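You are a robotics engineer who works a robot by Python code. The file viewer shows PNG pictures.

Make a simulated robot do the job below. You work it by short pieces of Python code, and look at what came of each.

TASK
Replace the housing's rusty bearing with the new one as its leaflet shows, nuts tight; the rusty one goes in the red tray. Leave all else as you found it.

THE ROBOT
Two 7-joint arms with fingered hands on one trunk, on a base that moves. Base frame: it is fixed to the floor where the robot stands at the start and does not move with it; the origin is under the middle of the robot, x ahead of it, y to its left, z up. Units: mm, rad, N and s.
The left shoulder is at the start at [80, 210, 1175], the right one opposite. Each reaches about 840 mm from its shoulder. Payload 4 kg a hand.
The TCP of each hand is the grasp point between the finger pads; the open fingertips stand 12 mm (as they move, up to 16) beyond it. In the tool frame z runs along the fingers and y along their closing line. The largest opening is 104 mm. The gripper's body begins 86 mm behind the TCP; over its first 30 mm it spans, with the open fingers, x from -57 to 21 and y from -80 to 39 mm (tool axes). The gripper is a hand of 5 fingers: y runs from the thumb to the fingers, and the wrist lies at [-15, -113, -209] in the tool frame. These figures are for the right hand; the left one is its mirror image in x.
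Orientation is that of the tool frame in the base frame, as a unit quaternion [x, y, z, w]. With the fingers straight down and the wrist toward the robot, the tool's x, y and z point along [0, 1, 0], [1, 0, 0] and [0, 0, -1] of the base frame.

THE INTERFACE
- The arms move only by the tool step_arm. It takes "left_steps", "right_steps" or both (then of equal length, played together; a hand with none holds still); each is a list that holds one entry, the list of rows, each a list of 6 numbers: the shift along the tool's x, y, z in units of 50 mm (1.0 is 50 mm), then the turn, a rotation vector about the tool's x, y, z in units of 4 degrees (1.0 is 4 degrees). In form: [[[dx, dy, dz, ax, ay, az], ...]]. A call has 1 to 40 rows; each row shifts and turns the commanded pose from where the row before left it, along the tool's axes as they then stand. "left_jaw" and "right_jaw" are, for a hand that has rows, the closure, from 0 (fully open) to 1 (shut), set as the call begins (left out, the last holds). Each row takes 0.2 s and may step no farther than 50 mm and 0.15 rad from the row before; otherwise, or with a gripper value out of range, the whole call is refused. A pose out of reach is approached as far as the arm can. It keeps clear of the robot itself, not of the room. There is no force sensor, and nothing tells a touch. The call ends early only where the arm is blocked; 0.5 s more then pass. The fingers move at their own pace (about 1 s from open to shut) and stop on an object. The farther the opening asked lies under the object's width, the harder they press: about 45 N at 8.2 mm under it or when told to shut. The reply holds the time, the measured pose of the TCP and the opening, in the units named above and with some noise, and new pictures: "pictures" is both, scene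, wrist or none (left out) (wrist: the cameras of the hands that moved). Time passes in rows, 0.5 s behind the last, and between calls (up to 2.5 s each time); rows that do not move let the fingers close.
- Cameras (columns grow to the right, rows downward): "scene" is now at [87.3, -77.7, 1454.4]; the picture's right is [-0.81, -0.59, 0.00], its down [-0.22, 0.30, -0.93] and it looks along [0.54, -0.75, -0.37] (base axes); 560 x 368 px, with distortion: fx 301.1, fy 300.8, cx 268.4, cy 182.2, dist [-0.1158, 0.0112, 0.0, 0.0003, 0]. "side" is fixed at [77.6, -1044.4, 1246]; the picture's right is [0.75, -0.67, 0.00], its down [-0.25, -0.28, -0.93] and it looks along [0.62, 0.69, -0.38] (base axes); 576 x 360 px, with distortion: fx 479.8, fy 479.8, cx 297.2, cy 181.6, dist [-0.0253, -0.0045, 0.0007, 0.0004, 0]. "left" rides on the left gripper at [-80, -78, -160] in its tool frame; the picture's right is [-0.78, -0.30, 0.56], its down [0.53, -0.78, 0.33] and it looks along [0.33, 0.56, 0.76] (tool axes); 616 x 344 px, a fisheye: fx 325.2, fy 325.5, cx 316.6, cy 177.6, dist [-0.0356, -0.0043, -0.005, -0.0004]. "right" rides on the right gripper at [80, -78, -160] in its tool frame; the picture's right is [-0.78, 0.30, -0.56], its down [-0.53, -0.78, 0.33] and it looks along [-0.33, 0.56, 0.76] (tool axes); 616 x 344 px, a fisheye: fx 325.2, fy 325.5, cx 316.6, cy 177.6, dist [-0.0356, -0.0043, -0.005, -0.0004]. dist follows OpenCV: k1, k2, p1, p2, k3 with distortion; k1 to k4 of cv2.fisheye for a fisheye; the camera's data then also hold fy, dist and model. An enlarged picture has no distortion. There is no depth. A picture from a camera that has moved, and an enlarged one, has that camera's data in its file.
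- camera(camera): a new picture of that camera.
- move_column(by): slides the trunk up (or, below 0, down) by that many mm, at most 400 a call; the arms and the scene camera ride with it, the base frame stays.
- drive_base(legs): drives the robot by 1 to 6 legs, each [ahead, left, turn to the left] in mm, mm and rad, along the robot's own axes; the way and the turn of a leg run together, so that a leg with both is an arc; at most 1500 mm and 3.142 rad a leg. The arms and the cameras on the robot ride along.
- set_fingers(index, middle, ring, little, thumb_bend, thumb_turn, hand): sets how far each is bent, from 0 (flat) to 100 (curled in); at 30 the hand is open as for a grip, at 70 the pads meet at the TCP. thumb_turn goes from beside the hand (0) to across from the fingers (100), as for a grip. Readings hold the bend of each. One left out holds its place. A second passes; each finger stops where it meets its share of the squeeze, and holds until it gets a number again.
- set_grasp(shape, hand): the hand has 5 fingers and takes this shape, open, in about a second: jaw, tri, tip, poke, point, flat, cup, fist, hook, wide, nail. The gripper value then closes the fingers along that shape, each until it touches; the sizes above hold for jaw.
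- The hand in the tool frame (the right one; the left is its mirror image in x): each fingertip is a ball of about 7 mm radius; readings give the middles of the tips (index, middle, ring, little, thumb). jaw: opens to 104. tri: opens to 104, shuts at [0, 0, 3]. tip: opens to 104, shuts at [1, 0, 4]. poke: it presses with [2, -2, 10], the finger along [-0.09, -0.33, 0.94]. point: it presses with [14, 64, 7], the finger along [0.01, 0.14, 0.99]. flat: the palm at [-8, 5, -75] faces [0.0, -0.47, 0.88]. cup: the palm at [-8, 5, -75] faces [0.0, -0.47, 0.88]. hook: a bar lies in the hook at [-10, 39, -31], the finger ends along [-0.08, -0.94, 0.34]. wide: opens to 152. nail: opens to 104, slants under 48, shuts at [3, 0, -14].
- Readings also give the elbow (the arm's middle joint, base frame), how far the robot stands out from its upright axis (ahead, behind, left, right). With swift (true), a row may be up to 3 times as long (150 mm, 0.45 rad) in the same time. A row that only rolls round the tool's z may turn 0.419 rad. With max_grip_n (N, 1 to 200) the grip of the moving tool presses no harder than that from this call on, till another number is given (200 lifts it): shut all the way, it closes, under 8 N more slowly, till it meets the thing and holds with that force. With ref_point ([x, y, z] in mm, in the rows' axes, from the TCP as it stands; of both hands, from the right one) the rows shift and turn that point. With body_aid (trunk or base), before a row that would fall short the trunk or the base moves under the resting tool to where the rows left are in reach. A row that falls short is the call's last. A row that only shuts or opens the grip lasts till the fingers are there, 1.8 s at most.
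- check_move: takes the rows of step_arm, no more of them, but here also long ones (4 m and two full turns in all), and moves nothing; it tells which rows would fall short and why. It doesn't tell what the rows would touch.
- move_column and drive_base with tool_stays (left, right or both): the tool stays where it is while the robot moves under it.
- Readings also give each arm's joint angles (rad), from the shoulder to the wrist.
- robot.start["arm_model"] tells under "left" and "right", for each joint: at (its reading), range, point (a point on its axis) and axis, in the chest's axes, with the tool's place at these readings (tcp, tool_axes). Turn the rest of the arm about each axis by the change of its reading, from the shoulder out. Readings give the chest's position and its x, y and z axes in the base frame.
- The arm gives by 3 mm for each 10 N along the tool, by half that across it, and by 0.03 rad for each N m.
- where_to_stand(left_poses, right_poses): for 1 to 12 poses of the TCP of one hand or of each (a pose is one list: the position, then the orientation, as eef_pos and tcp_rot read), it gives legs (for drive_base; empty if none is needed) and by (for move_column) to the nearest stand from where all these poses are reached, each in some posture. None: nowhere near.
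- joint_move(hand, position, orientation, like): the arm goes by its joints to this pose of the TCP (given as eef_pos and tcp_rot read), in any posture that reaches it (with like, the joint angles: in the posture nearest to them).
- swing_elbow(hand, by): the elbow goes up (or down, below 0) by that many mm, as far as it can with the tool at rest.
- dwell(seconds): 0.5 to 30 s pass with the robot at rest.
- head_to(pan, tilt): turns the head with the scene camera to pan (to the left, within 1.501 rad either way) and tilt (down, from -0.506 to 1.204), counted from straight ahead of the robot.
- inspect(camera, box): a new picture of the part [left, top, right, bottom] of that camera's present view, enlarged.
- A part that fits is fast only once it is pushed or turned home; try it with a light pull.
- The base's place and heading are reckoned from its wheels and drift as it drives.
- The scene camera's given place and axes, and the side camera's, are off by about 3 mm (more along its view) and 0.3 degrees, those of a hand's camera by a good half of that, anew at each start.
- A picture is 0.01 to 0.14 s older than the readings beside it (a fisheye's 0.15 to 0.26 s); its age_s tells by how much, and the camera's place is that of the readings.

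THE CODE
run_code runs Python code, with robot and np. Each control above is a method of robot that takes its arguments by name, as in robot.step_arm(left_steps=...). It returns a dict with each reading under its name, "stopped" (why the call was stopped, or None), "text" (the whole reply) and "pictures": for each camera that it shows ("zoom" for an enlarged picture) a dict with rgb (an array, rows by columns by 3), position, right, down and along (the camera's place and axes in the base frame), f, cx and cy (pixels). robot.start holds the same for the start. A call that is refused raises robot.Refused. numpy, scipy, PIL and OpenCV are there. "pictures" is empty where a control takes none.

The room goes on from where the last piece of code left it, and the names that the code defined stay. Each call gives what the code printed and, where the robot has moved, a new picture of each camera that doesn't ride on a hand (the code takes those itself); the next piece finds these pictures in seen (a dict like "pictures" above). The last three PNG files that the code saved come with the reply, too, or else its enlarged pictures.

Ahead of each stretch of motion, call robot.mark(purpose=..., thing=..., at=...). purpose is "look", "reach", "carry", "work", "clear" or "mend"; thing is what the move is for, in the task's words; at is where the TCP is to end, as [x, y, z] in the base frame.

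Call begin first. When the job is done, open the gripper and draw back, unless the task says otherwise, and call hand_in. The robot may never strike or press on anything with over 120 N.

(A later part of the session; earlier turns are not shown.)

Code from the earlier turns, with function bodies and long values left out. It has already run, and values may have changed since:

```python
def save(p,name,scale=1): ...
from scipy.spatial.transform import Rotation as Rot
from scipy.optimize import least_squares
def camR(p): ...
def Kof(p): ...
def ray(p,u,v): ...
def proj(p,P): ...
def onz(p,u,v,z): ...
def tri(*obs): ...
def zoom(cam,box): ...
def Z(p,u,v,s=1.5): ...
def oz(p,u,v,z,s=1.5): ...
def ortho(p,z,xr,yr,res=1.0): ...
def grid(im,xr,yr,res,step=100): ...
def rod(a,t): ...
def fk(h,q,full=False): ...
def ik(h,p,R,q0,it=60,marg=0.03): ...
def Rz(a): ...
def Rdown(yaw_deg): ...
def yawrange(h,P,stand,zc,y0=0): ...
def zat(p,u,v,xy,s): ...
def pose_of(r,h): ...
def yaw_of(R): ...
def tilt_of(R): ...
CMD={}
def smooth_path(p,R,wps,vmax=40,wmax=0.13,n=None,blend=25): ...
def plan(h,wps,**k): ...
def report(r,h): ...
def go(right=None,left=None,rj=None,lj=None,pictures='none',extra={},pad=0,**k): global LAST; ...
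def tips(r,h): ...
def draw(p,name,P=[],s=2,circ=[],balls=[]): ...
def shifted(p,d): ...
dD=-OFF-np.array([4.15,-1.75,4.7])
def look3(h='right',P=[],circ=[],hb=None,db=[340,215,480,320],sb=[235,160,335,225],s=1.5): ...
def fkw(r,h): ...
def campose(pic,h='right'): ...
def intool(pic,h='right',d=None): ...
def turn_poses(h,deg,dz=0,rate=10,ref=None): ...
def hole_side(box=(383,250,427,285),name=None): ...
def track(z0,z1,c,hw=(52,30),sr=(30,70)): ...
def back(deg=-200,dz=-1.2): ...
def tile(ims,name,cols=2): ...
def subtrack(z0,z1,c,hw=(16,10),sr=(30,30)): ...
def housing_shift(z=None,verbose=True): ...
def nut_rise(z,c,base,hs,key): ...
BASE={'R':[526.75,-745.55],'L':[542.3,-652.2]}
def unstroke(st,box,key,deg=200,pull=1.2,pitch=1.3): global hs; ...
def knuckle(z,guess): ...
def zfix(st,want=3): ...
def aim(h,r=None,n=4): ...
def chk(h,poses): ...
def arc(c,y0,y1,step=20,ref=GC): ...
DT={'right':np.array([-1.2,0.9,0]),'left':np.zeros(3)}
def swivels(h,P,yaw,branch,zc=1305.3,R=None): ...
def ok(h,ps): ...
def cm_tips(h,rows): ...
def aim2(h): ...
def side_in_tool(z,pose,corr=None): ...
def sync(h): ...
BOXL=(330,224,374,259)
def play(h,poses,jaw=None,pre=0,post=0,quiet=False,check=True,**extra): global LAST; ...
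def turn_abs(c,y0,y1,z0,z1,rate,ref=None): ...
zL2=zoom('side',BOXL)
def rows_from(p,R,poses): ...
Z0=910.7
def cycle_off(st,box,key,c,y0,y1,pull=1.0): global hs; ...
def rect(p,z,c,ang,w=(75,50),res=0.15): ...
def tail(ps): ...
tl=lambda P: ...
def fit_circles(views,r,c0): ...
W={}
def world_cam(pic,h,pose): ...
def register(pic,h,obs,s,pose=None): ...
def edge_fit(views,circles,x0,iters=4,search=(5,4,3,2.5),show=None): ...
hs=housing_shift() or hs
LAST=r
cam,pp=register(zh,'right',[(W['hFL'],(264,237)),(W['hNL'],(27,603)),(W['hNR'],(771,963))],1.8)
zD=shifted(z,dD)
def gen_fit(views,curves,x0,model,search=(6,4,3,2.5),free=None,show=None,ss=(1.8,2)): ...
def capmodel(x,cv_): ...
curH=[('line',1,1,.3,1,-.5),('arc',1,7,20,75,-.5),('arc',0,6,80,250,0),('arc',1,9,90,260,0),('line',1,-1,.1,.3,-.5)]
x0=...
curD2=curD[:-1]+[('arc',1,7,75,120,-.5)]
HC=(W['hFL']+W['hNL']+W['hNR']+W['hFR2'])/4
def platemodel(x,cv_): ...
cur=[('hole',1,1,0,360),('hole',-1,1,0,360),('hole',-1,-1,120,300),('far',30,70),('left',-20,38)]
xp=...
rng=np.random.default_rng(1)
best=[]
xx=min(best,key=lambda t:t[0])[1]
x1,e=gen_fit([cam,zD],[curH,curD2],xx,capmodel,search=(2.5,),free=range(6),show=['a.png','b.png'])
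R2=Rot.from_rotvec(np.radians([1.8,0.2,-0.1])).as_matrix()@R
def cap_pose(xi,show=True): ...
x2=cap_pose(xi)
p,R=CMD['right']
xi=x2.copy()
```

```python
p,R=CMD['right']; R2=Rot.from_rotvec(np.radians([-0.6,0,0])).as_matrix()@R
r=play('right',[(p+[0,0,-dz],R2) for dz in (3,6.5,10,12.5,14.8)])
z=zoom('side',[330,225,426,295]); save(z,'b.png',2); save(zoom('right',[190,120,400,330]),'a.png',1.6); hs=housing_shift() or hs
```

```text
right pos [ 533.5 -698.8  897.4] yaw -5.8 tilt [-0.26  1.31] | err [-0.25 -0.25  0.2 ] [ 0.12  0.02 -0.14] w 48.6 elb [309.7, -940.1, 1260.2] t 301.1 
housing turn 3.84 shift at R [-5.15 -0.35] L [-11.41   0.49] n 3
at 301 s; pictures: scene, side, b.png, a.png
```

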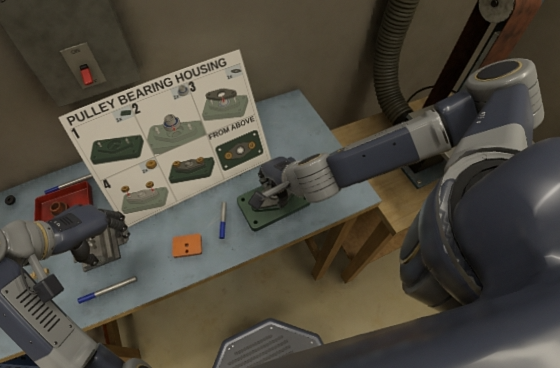

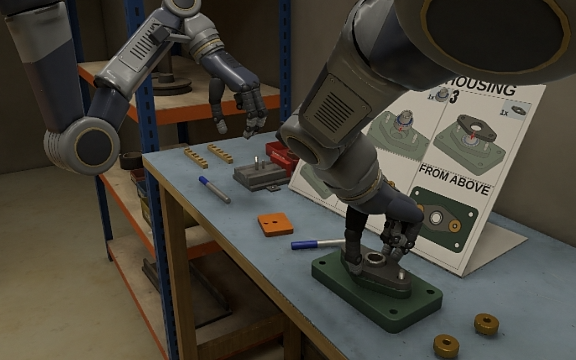

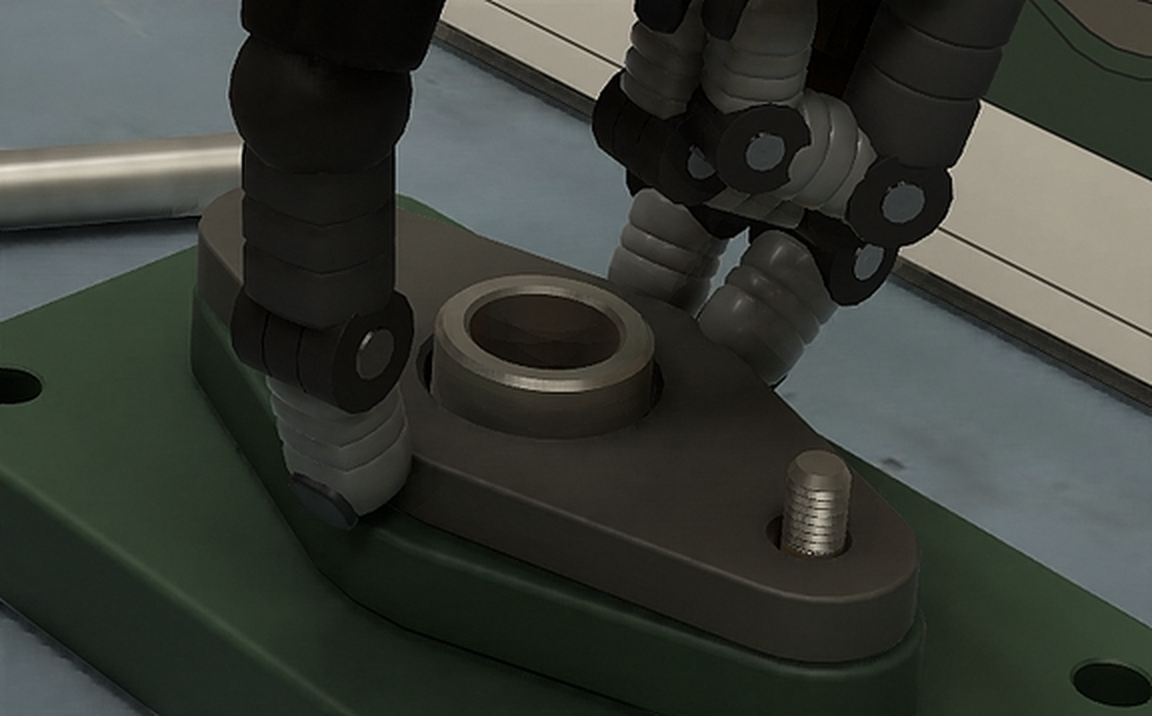

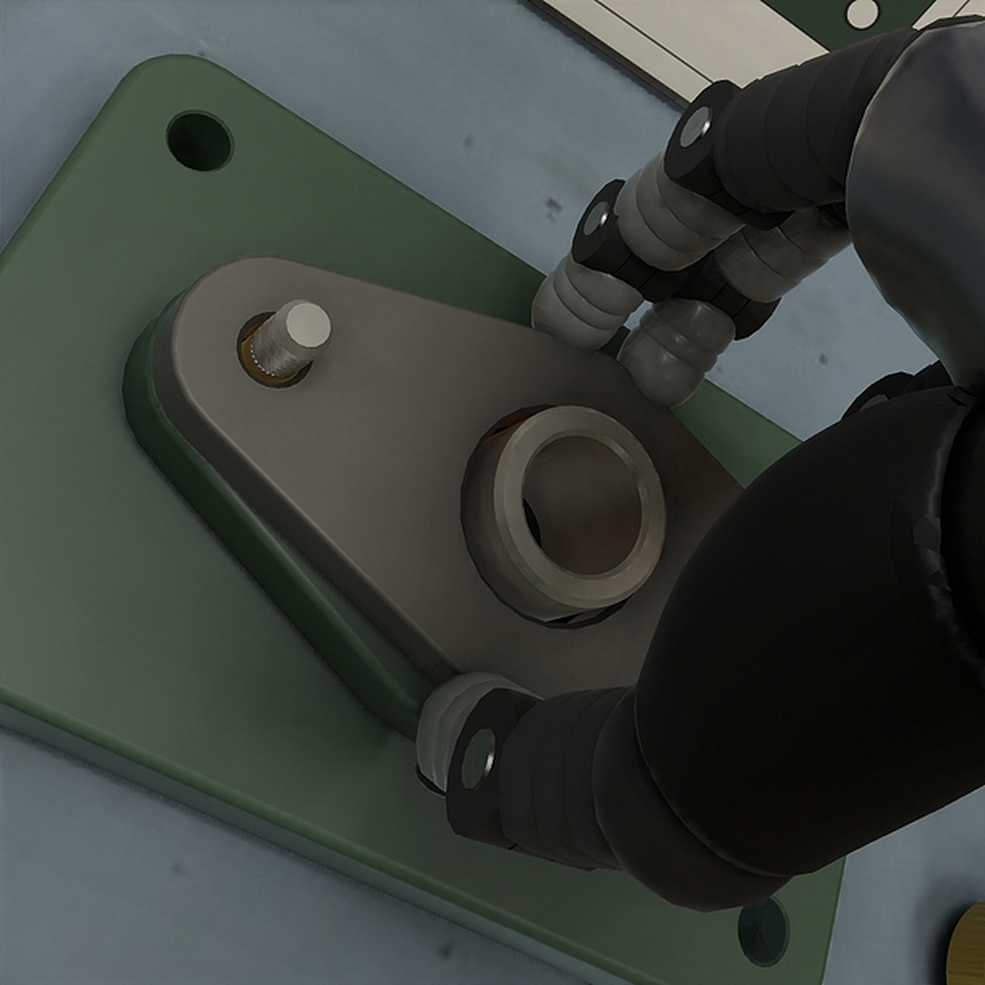

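```python
robot.mark(purpose='clear',thing='the cap',at=[534,-700,925])
sync('right'); p,R=CMD['right']
r=play('right',[(p+[0,0,4],R),(p+[0,0,18],R)],jaw=0.36,pre=2,quiet=True)
robot.mark(purpose='reach',thing='the left nut',at=[500,-838,864])
n2=np.array([500.3,-838.0,865.3]); YP=-5
ps=smooth_path(*CMD['right'],[(p+[-3,-10,36],Rdown(YP)),(n2+[0,8,62],Rdown(YP)),(n2+[-1,0,17],Rdown(YP))],vmax=32,blend=20)
r=play('right',ps,jaw=0.6); print(r['right_joint angles'],sync('right'))
zh=zoom('right',[230,150,380,300]); zt=intool(zh,d=DT['right'])
p,R=CMD['right']; c=R.T@(n2-p); print(c)
draw(zt,'a.png',[c],s=1.6,circ=[(c,13.4)],balls=np.array(LAST['right_fingertips'])[[0,1,4]])
z=zoom('side',[400,295,496,360]); draw(shifted(z,dD),'b.png',[n2],s=2,balls=tips(LAST,'right')[[0,1,4]]);
zCapOn=zoom('side',[330,225,426,295]); save(zCapOn,'c.png',1.6)
```

```text
right pos [ 497.7 -836.9  879.9] yaw -5.3 tilt [-0.24  0.09] | err [-1.6  1.1 -2.4] [ 0.09  0.24 -0.27] w 40.1 elb [205.0, -964.9, 1299.6] t 305.9 
[1.368, 1.503, -2.428, 1.838, 0.173, -0.422, 1.487] (array([-0.2,  0.4, -0.3]), array([0.  , 0.  , 0.01]))
[-0.29  1.23 16.7 ]
at 306 s; pictures: scene, side, a.png, b.png, c.png
```

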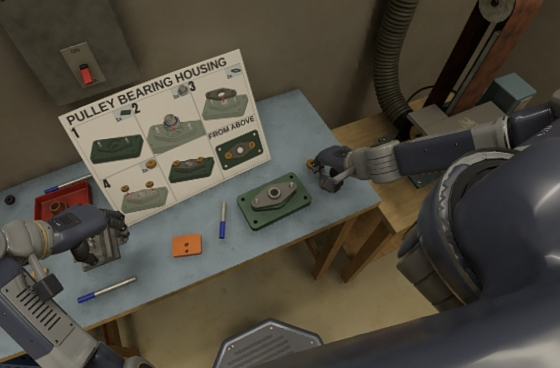

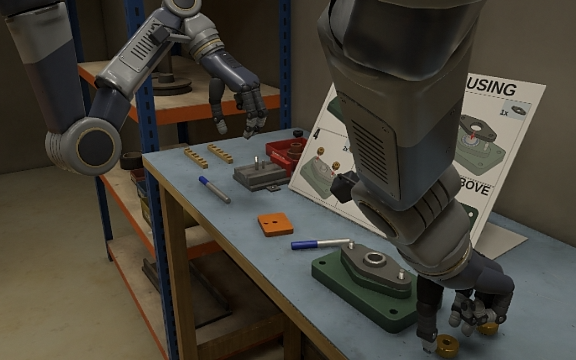

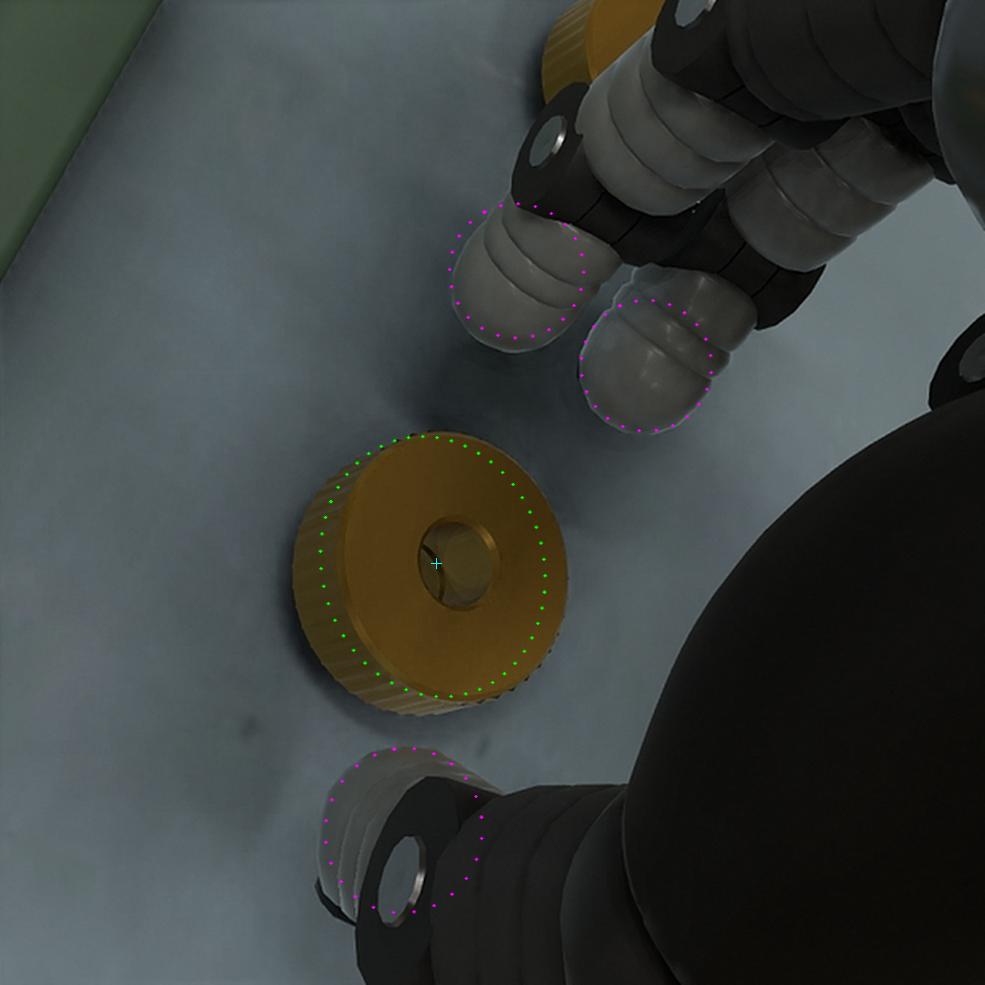

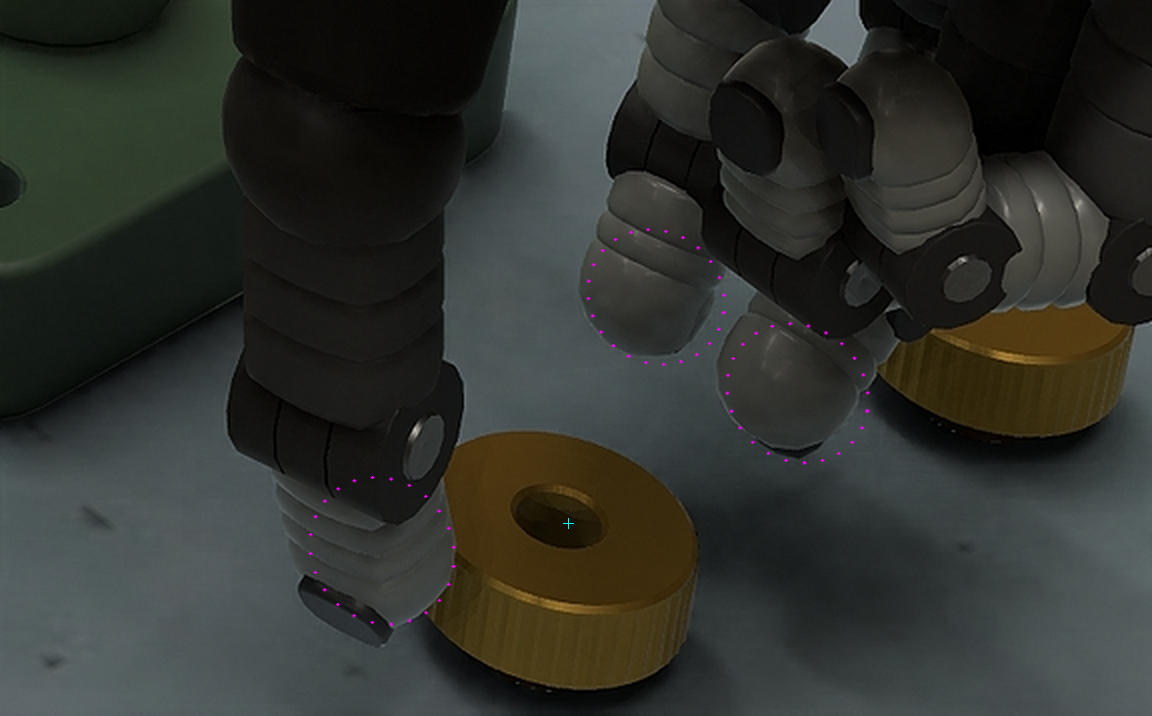

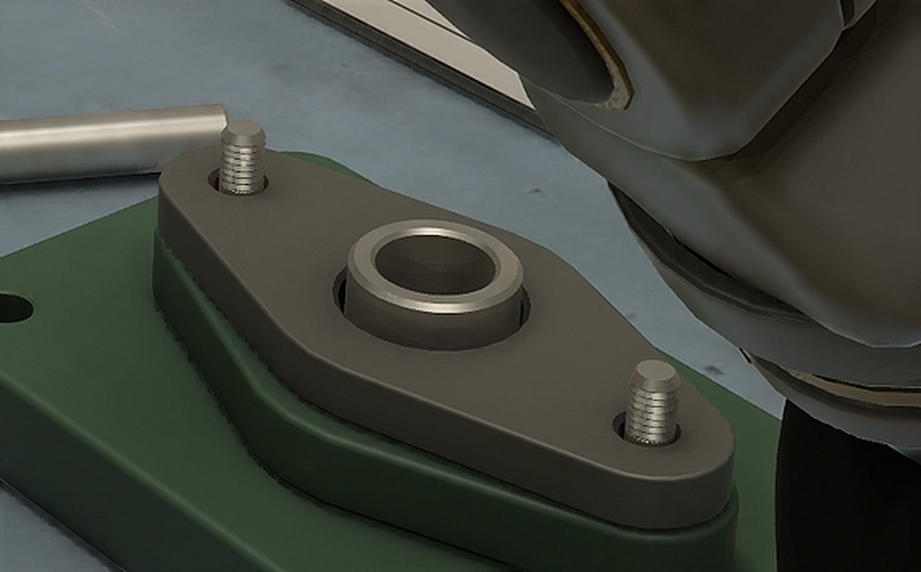

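```python
I_=oz(zt,518,286,3.7,1.6); M_=oz(zt,645,367,3.9,1.6); T_=oz(zt,399,830,3.2,1.6); print(I_,M_,T_)
zs_=side_in_tool(z,CMD['right'],[(T_,(372,548),2),(I_,(647,289),2),(M_,(787,381),2)])
c,e=tri(Z(zt,459,563,1.6),Z(zs_,559,516,2)); print(c,e)
p,R=CMD['right']; err=np.array(LAST['right_eef_pos'])-p
g=p+R@(c-np.array([-0.4,0.7,-1.3]))+0.5*err; print(g)
r=play('right',[(np.r_[g[:2],p[2]-6],R),(np.r_[g[:2],g[2]+3],R),(g,R)],jaw=0.63)
zo=zoom('right',[240,150,380,290])
r=play('right',[],jaw=0.82,pre=2); print(r['right_fingertips'])
zg=zoom('right',[240,150,380,290]); tile([zo['rgb'],zg['rgb']],'a.png'); save(zoom('side',[410,300,506,360]),'b.png',1.5)
```

```text
[ 7.96 26.8   3.7 ] [-9.39 27.2   3.9 ] [ -0.09 -28.69   3.2 ]
side corr [[ 1.26 -2.06  1.22]
 [ 1.47 -1.44  0.64]
 [ 1.27 -1.77  1.22]]
[-1.48  1.33 14.05] [0.0, 0.0]
[ 498.94 -838.38  865.6 ]
right pos [ 500.8 -839.7  865.7] yaw -5.1 tilt [-0.16  0.01] | err [ 1.86 -1.32  0.1 ] [ 0.01  0.16 -0.12] w 37.9 elb [205.1, -966.8, 1283.7] t 306.8 
right pos [ 500.6 -839.8  865.7] yaw -5.2 tilt [-0.24  0.09] | err [ 1.66 -1.42  0.1 ] [ 0.09  0.24 -0.2 ] w 19.3 elb [206.4, -964.7, 1284.6] t 308.3 
[[8.8, 16.5, 3.3], [-8.3, 16.4, 2.6], [-24.6, -6.4, -62.2], [-36.0, -8.6, -66.6], [-1.1, -18.2, 2.9]]
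at 308 s; pictures: scene, side, a.png, b.png
```

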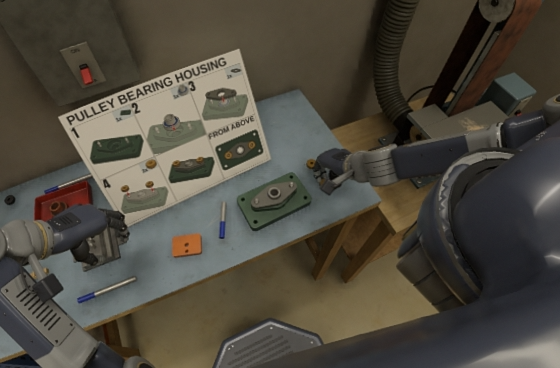

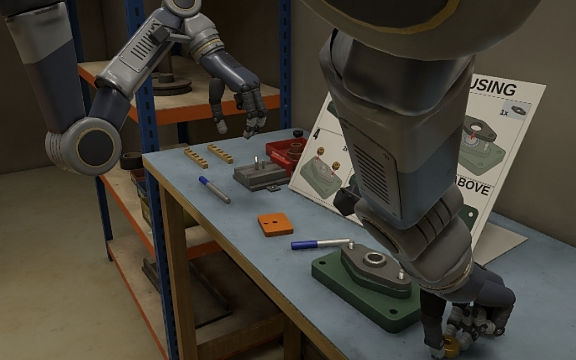

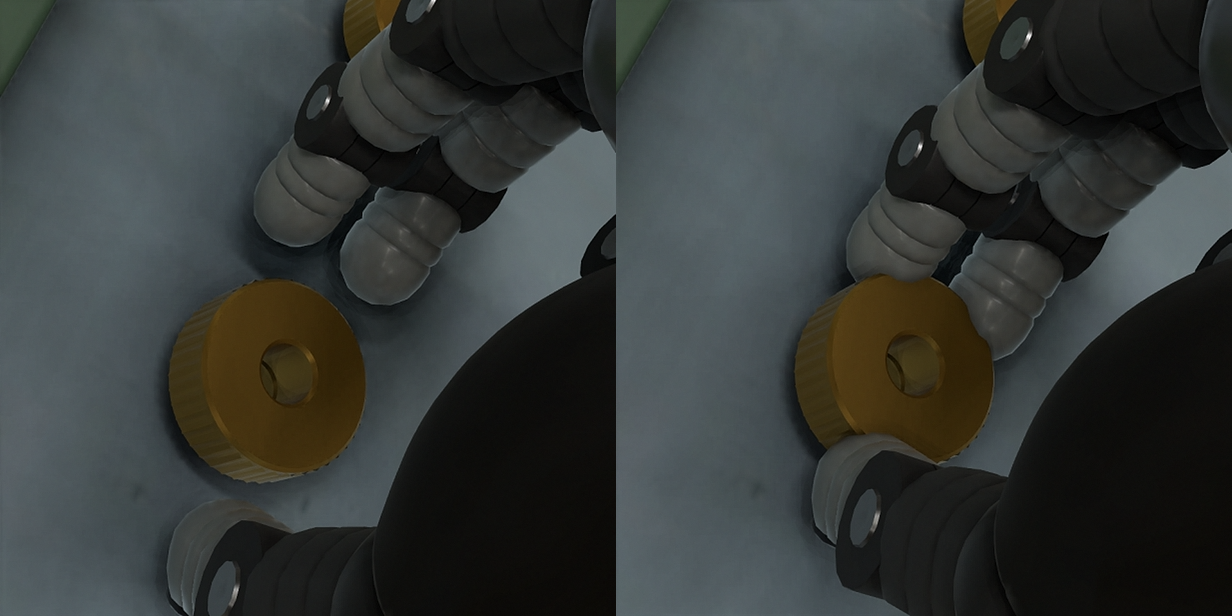

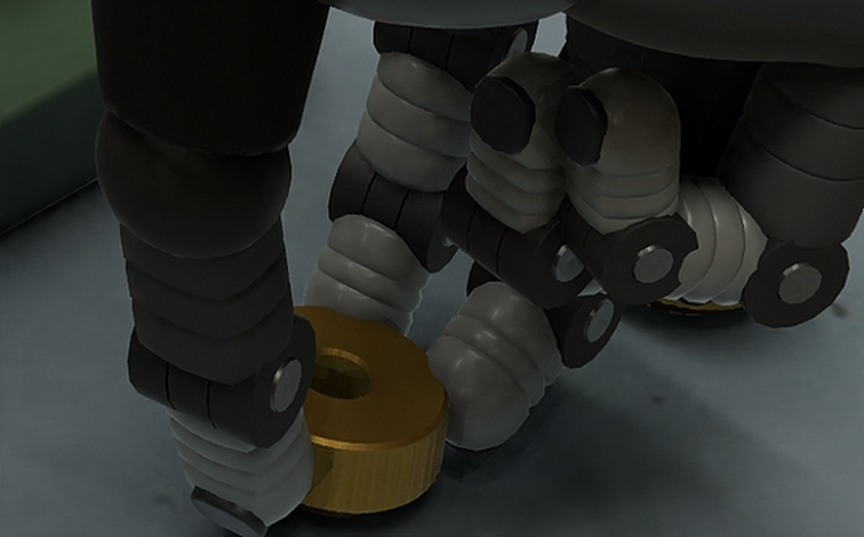

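```python
robot.mark(purpose='carry',thing='the left nut',at=[538,-653,917])
p,R=CMD['right']; sLw=np.array([538.3,-652.6]); YS=115
up=[(p+[0,0,5],R),(p+[0,0,22],R)]
ps=up+smooth_path(*up[-1],[(p+[3,12,66],Rdown(2)),(np.r_[sLw+[-2,-25],934],Rdown(85)),(np.r_[sLw,932],Rdown(108)),(np.r_[sLw,927.5],Rdown(YS))],vmax=30,wmax=0.145,blend=15)
r=play('right',ps); print(r['right_joint angles'],r['right_fingertips'],sync('right'))
zh=zoom('right',[215,135,385,305]); save(zh,'a.png',1.7)
z=zoom('side',[325,210,385,260]); save(z,'b.png',2)
```

```text
right pos [ 538.7 -652.8  927. ] yaw 114.8 tilt [-0.02  0.11] | err [ 0.4 -0.2 -0.5] [ 0.11  0.02 -0.18] w 21.0 elb [359.2, -906.8, 1227.5] t 314.3 
[0.782, 1.292, -1.843, 1.354, 2.025, -1.271, -1.707] [[8.8, 16.5, 3.3], [-8.9, 15.6, 3.6], [-26.0, -4.5, -65.2], [-37.5, -5.6, -69.9], [0.5, -18.4, 2.9]] (array([ 0.1 , -0.25,  0.5 ]), array([ 0.01, -0.  , -0.02]))
at 314 s; pictures: scene, side, a.png, b.png
```

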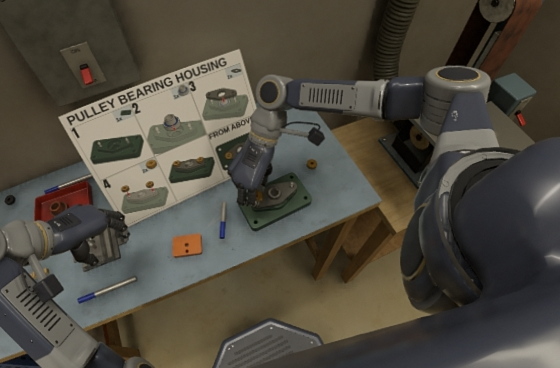

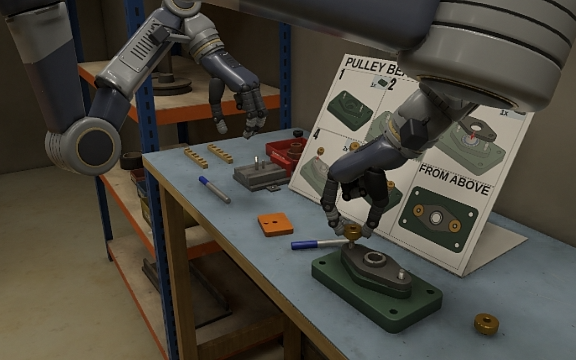

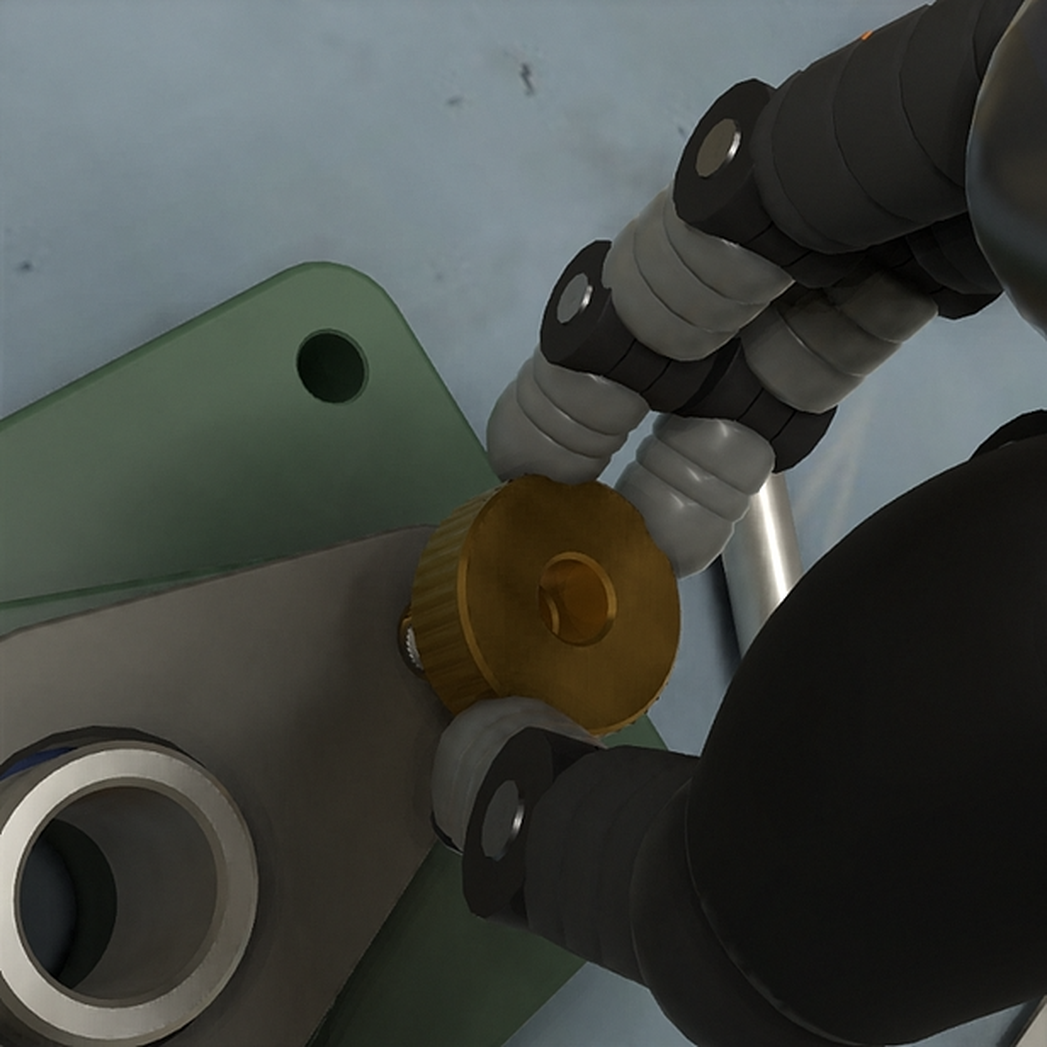

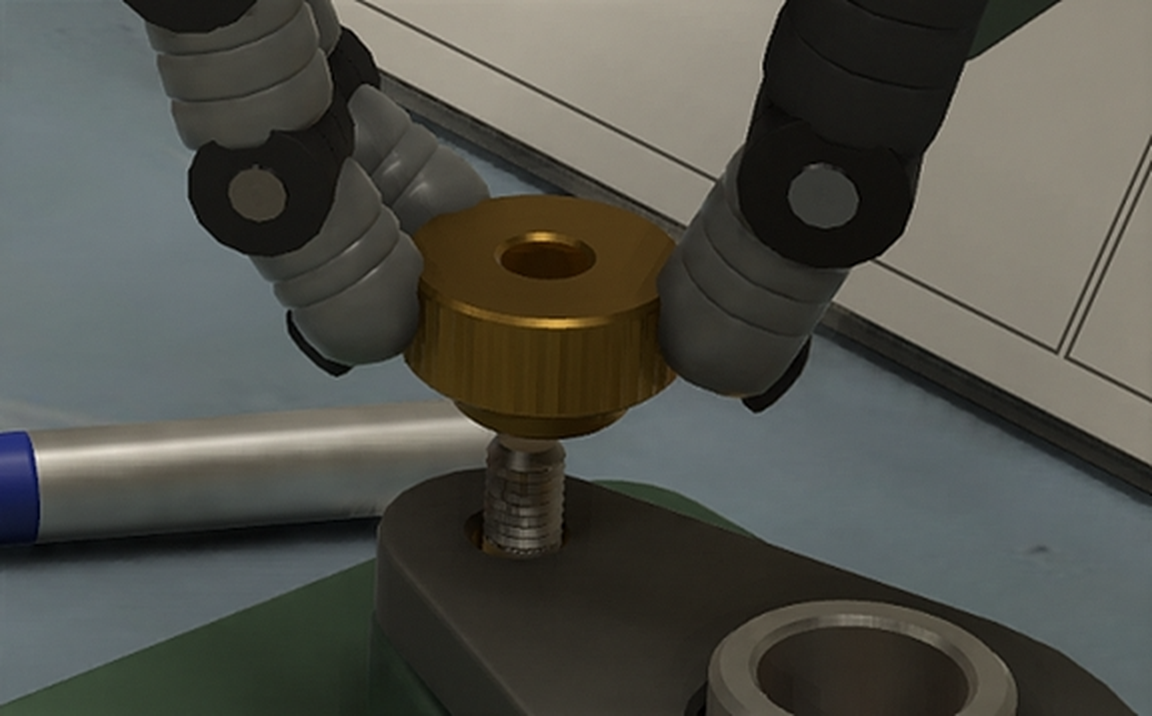

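```python
zc_=shifted(zCapOn,dD); W['collar']=oz(zc_,436,262,902.7,1.6); print(W['collar'], oz(zc_,243,128,907.5,1.6))
def register2(pic,h,obs,s,wy=12):
    p,R=CMD[h]
    f=lambda x:(p+x[:3],Rz(x[3]/200)@R)
    def res(x):
        cam=world_cam(pic,h,f(x)); return np.concatenate([(proj(cam,P)[0]+.5)*s-.5-uv for P,uv in obs]+[x[3:]*wy/4,x[:3]*.3])
    o=least_squares(res,np.zeros(4)); print('reg',o.x[:3],np.degrees(o.x[3]/200).round(2),'res',o.fun[:-4].round(1)); return world_cam(pic,h,f(o.x)),f(o.x)
cam,pp=register2(zh,'right',[(W['hNL'],(332,366)),(W['collar'],(122,892))],1.7)
zD=shifted(z,dD)
N,e=tri(Z(cam,577,598,1.7),Z(zD,546,256,2)); print('nut top',N,e,'stud',W['studL'],N-W['studL'])
# nut model: pos of top centre, tilt x,y (deg)
def nutmodel(x,cv_):
    r,dz,a0,a1=cv_; a=np.radians(np.linspace(a0,a1,int(abs(a1-a0)/8)+2))
    return x[:3]+np.stack([r*np.cos(a),r*np.sin(a),dz+0*a],1)@Rot.from_rotvec(np.radians([x[3],x[4],0])).as_matrix().T
draw(cam,'a.png',[W['studL'],W['studL']-[0,0,11]],s=1.7,circ=[(N,13.6),(N-[0,0,10],13.6),(W['studL']-[0,0,11],4.9),(W['collar'],10)])
draw(zD,'b.png',[W['studL']],s=2,circ=[(N,13.6),(N-[0,0,10],13.6),(N-[0,0,15],8.7),(W['studL'],3)]);
```

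```text
[ 534.67 -699.93  902.7 ] [ 537.97 -653.68  907.5 ]
reg [ 0.39 -0.31  0.76] 0.09 res [-0.9 -0.4  0.7  0.3]
nut top [ 539.4  -653.52  927.55] [0.4, 0.4] stud [ 538.01 -653.67  907.5 ] [ 1.38  0.15 20.05]
at 314 s; pictures: a.png, b.png
```

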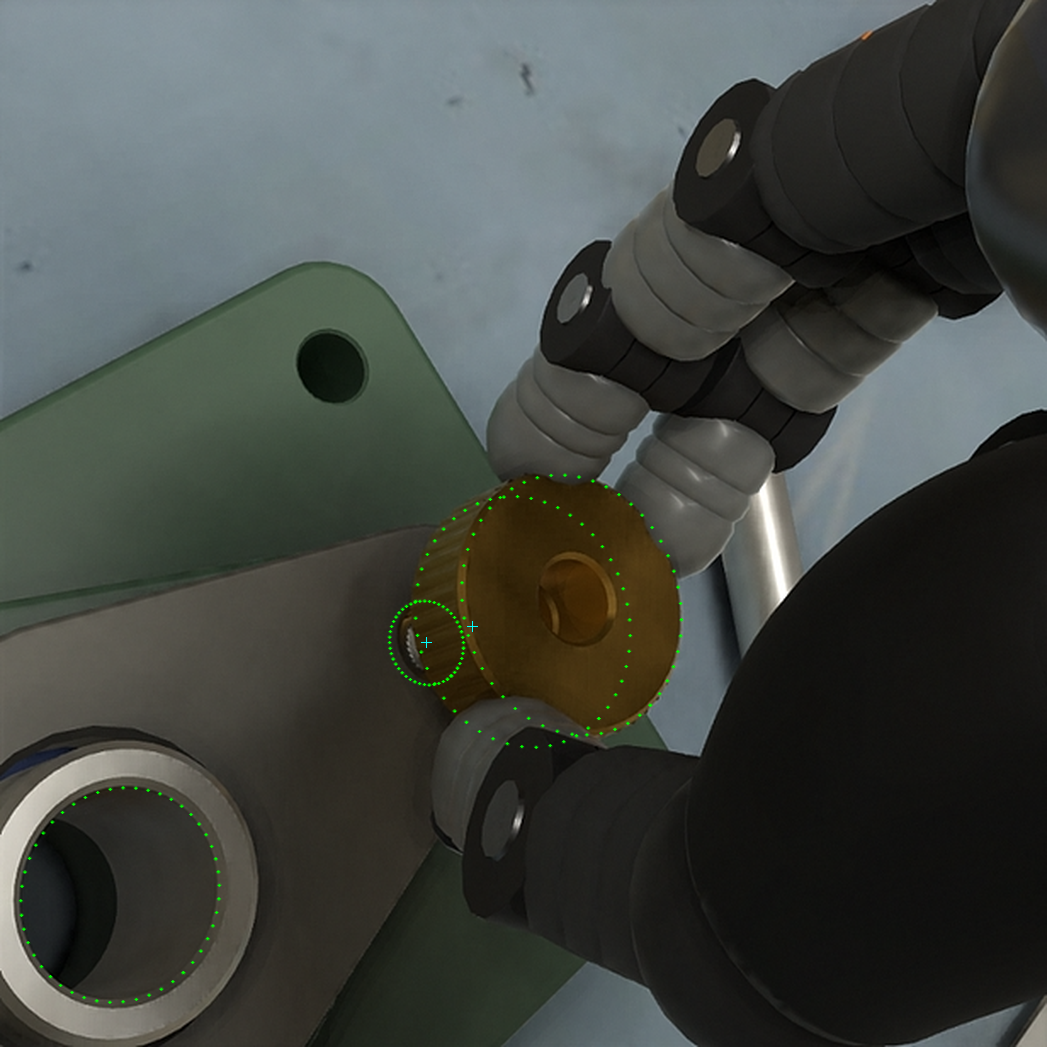

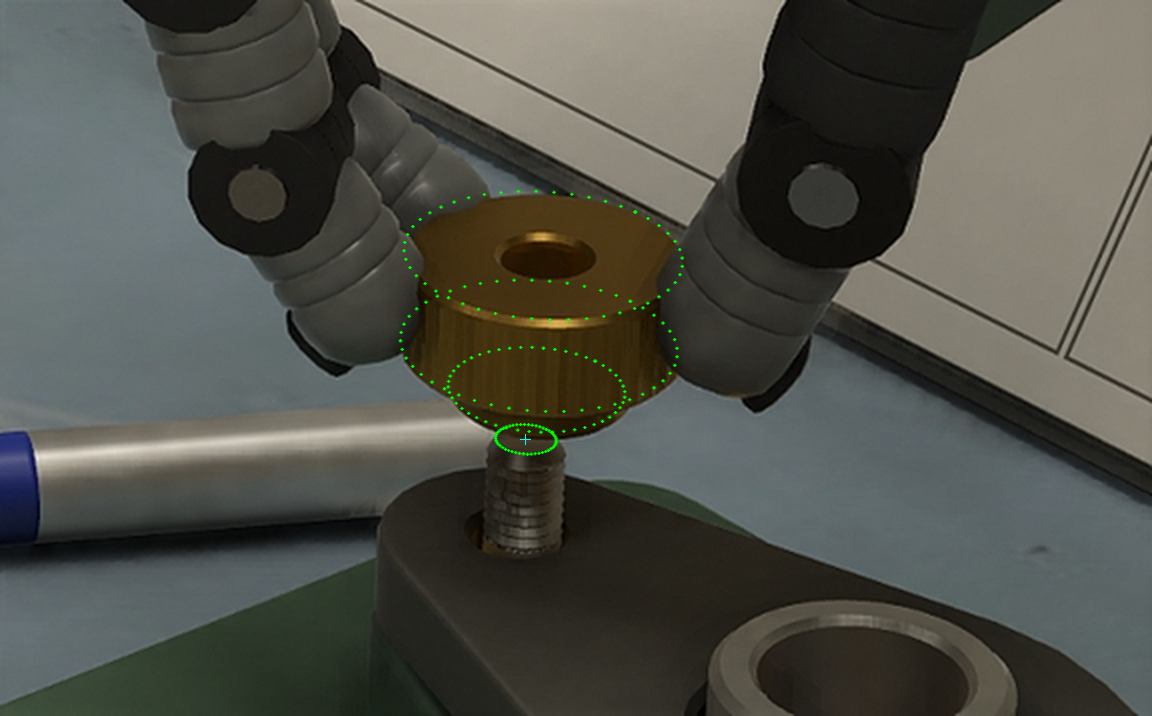

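```python
for zc0 in (903.3,903.8): print(oz(zc_,436,262,zc0,1.6))
W['collar']=oz(zc_,436,262,903.5,1.6)
cam,pp=register2(zh,'right',[(W['hNL'],(332,366)),(W['collar'],(122,892))],1.7)
N,e=tri(Z(cam,577,598,1.7),Z(zD,546,256,2)); print('nut top',N,e,N-W['studL'])
a=np.linspace(0,2*np.pi,90); 
for zz in (896.5,898,900):
    uv=(proj(cam,np.r_[W['studL'][:2],zz]+3.9*np.stack([np.cos(a),np.sin(a),0*a],1))+.5)*1.7-.5; print(zz,uv[uv[:,0].argmin()])
save(zoom('right',[262,222,302,262]),'a.png',1.2)
```

```text
[ 533.87 -700.55  903.3 ]
[ 533.2  -701.06  903.8 ]
reg [-0.12 -0.86  0.95] -0.2 res [ 2.1  0.8 -1.5 -0.6]
nut top [ 538.81 -654.11  927.94] [0.3, 0.3] [ 0.8  -0.44 20.44]
896.5 [401.75 642.07]
898 [407.73 639.87]
900 [415.79 636.9 ]
at 314 s; pictures: a.png
```

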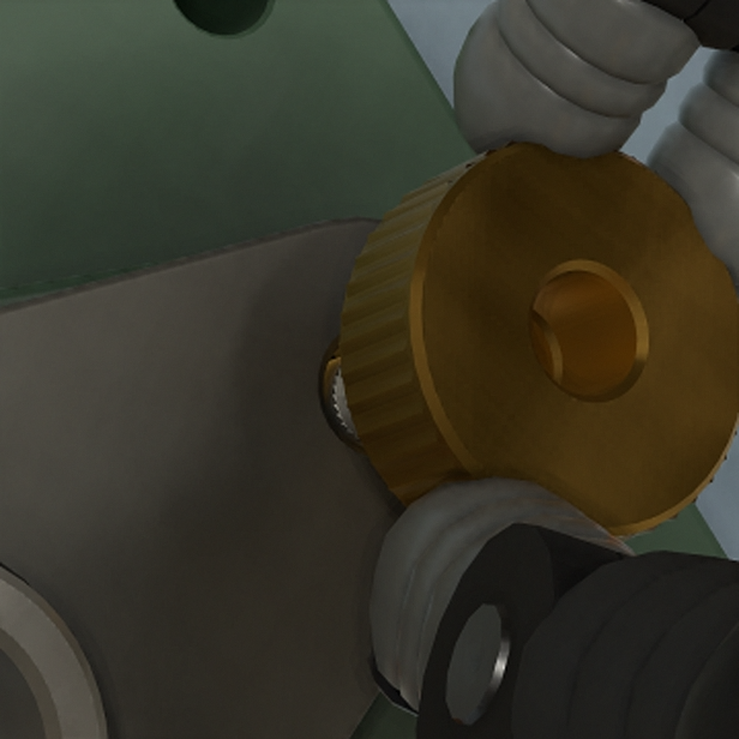

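```python
p,R=CMD['right']; q=p+[-0.9,0.7,0]
r=play('right',[(q+[0,0,-dz],R) for dz in (1.5,4,6,8,9.8)])
zL=zoom('side',BOXL); save(zL,'b.png',1.5); save(zoom('right',[240,150,380,290]),'a.png',1.2)
hs=housing_shift() or hs
d,sc=subtrack(zL2,zL,(286.4,132.6),(45,24),(40,90)); cc=np.array([286.4,132.6])+d; print(cc,sc,nut_rise(zL,cc,BASE['L'],hs,'L'),r['right_fingertips'])
```

```text
right pos [ 537.6 -651.2  918.9] yaw 114.8 tilt [-0.05  0.22] | err [0.1  0.95 0.7 ] [ 0.22  0.05 -0.15] w 20.0 elb [360.1, -904.5, 1222.0] t 315.8 
housing turn 3.85 shift at R [-5.15 -0.36] L [-11.43   0.48] n 3
[287.31  96.72] 0.8042206168174744 (np.float64(6.045079403019145), array(-0.33)) [[8.8, 16.5, 3.3], [-8.9, 15.6, 3.6], [-26.0, -4.5, -65.2], [-37.5, -5.6, -69.9], [-1.2, -20.4, 3.7]]
at 316 s; pictures: scene, side, b.png, a.png
```

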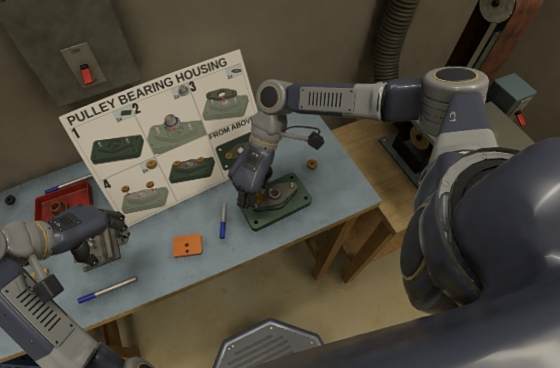

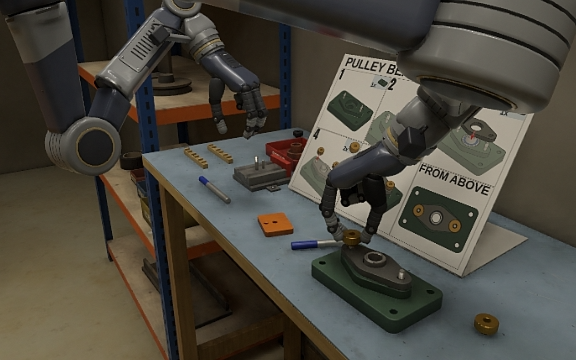

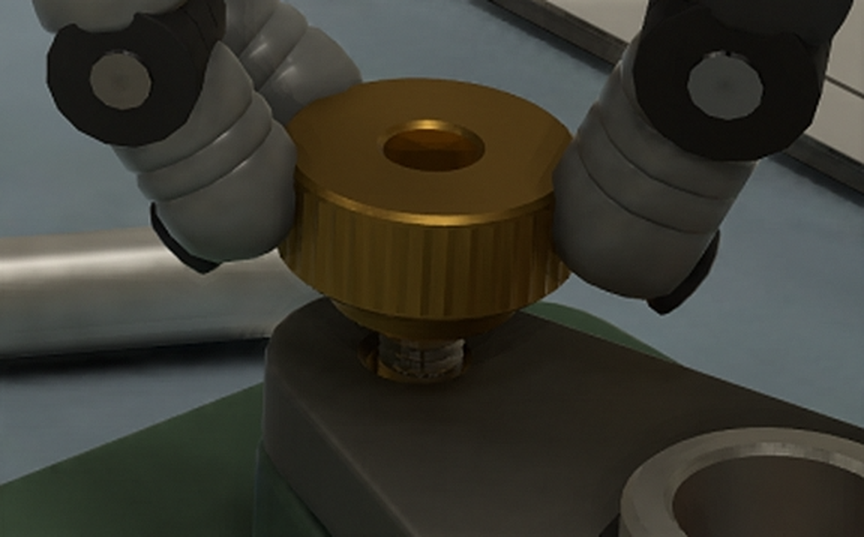

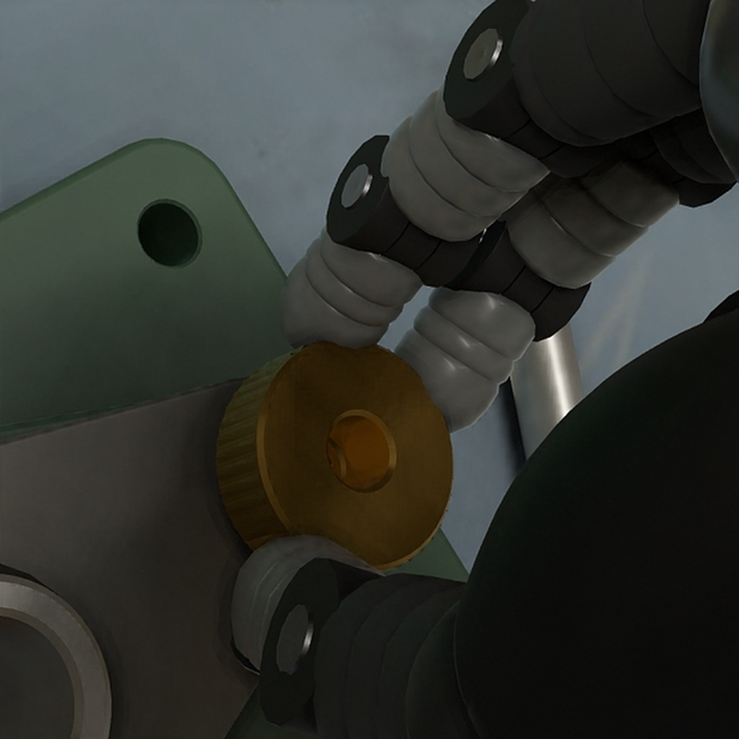

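```python
robot.mark(purpose='work',thing='the left nut',at=[538,-652,911])
stL=dict(z=zL,c=cc,turn=0,rise=6.05)
cL=np.array([538.0,-652.0]); zz=CMD['right'][0][2]
fw=turn_abs(cL,115,-85,zz-1.3,zz-2.4,12,ref=np.array([0,0.3,0]))
r=play('right',fw); print(r['right_joint angles'],r['right_fingertips'])
za=zoom('side',BOXL); ha=zoom('right',[240,150,380,290])
save(za,'a.png',1.5); save(ha,'b.png',1.2); hs=housing_shift() or hs
```

```text
right pos [ 537.7 -651.7  916.9] yaw -84.8 tilt [-0.01  0.11] | err [-0.27  0.    1.1 ] [0.11 0.   0.16] w 20.5 elb [255.2, -641.6, 1008.6] t 320.3 
[-0.463, 0.267, -0.059, 1.635, -0.67, -2.012, 1.604] [[8.8, 16.5, 3.3], [-8.9, 15.6, 3.6], [-26.0, -4.5, -65.2], [-37.5, -5.6, -69.9], [0.9, -17.5, 3.1]]
housing turn 3.87 shift at R [-5.15 -0.35] L [-11.46   0.49] n 3
at 320 s; pictures: scene, side, a.png, b.png
```

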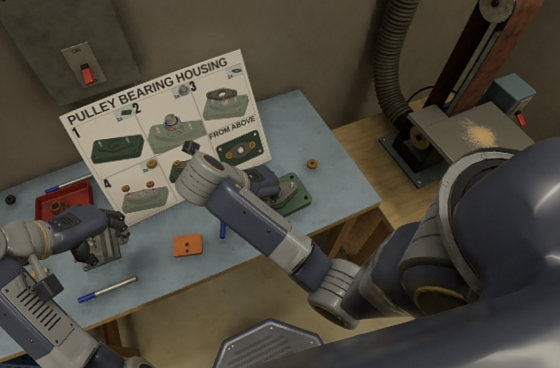

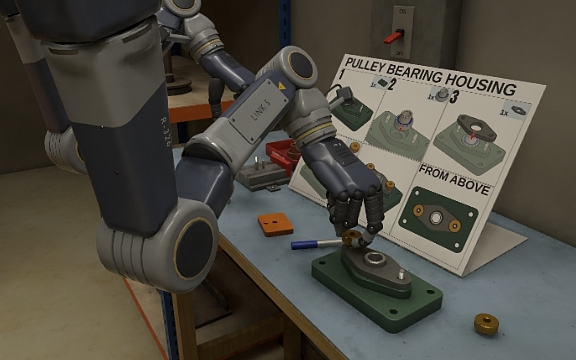

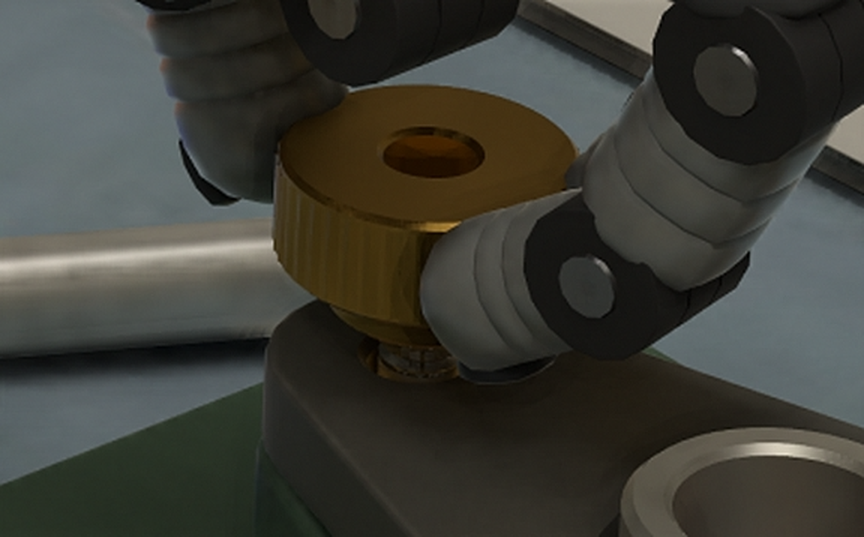

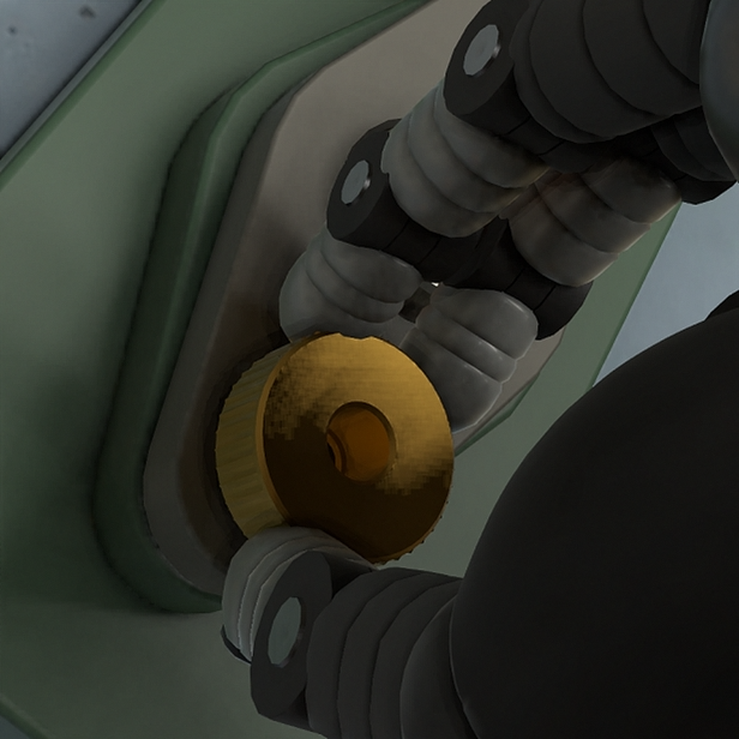

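```python
def measure_nut(st,box,key,verbose=True):
    global hs
    z=zoom('side',box); d,sc=subtrack(st['z'],z,st['c'],(45,24),(40,70)); st['z']=z; st['c']=st['c']+d
    hs=housing_shift(verbose=False) or hs
    ri,lat=nut_rise(z,st['c'],BASE[key],hs,key); ri+=(0.41 if key=='R' else 0)
    dr=ri-st['rise']; st['rise']=ri
    if verbose: print('turn',st['turn'],'d %.2f rise %.2f lat %.2f'%(dr,ri,lat),'score %.2f'%sc,'c',st['c'],'housing %.2f'%hs['th'],hs[key])
    return dr,sc
def cur_yaw(h='right'):
    R=CMD[h][1]; 
    best=min(np.arange(-180,180,0.5),key=lambda y:np.abs(Rdown(y)-R).sum()); return float(best)
def swing_on(st,c,y0):
    zg=Z0+st['rise']+0.13
    r=play('right',turn_abs(c,cur_yaw(),y0,CMD['right'][0][2],zg,16),jaw=0.67,pre=1,quiet=True)
    st['open']=zoom('right',[240,150,380,290])
    print('swung: q',r['right_joint angles'],'elb',r['right_elbow'][2],'err',r['right_eef_pos']-CMD['right'][0])
    return r
def stroke_on(st,box,key,c,y1,push=0.8,jaw=0.82,rate=12):
    y0=cur_yaw(); zg=CMD['right'][0][2]
    fw=turn_abs(c,y0,y1,zg,zg-1.25*(y0-y1)/360-push,rate)
    r=play('right',fw,jaw=jaw,pre=2,quiet=True); st['turn']+=y0-y1
    out=measure_nut(st,box,key)
    print('   w',r['right_grip_width'],'err',r['right_eef_pos']-CMD['right'][0],'sync',sync('right')[0],'q',r['right_joint angles'],'elb',r['right_elbow'][2])
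    return out
print(cur_yaw())
stL['z']=za; stL['c']=np.array([289.3,101.7]); stL['turn']=200
print(nut_rise(za,stL['c'],BASE['L'],hs,'L'))
stL['rise']=nut_rise(za,stL['c'],BASE['L'],hs,'L')[0]
robot.mark(purpose='work',thing='the left nut',at=[538,-652,911])
r=swing_on(stL,cL,115)
tile([stL['open']['rgb'],zoom('side',BOXL)['rgb']],'t.png')
```

```text
-85.0
(np.float64(5.303045651960701), array(-0.66))
swung: q [0.454, 0.553, -0.59, 1.335, 0.949, -2.014, -1.789] elb 1039.5 err [-0.42  1.01  0.57]
Traceback (most recent call last):
  File "code99", line 31, in <module>
    tile([stL['open']['rgb'],zoom('side',BOXL)['rgb']],'t.png')
    ~~~~^^^^^^^^^^^^^^^^^^^^^^^^^^^^^^^^^^^^^^^^^^^^^^^^^^^^^^^
  File "code31", line 9, in tile
    Image.fromarray(np.vstack([np.hstack(ims[i:i+cols]) for i in range(0,len(ims),cols)])).save(name)
                               ~~~~~~~~~^^^^^^^^^^^^^^^
ValueError: all the input array dimensions except for the concatenation axis must match exactly, but along dimension 0, the array at index 0 has size 616 and the array at index 1 has size 358
at 325 s; pictures: scene, side, 711_zoom.png, 712_zoom.png
```

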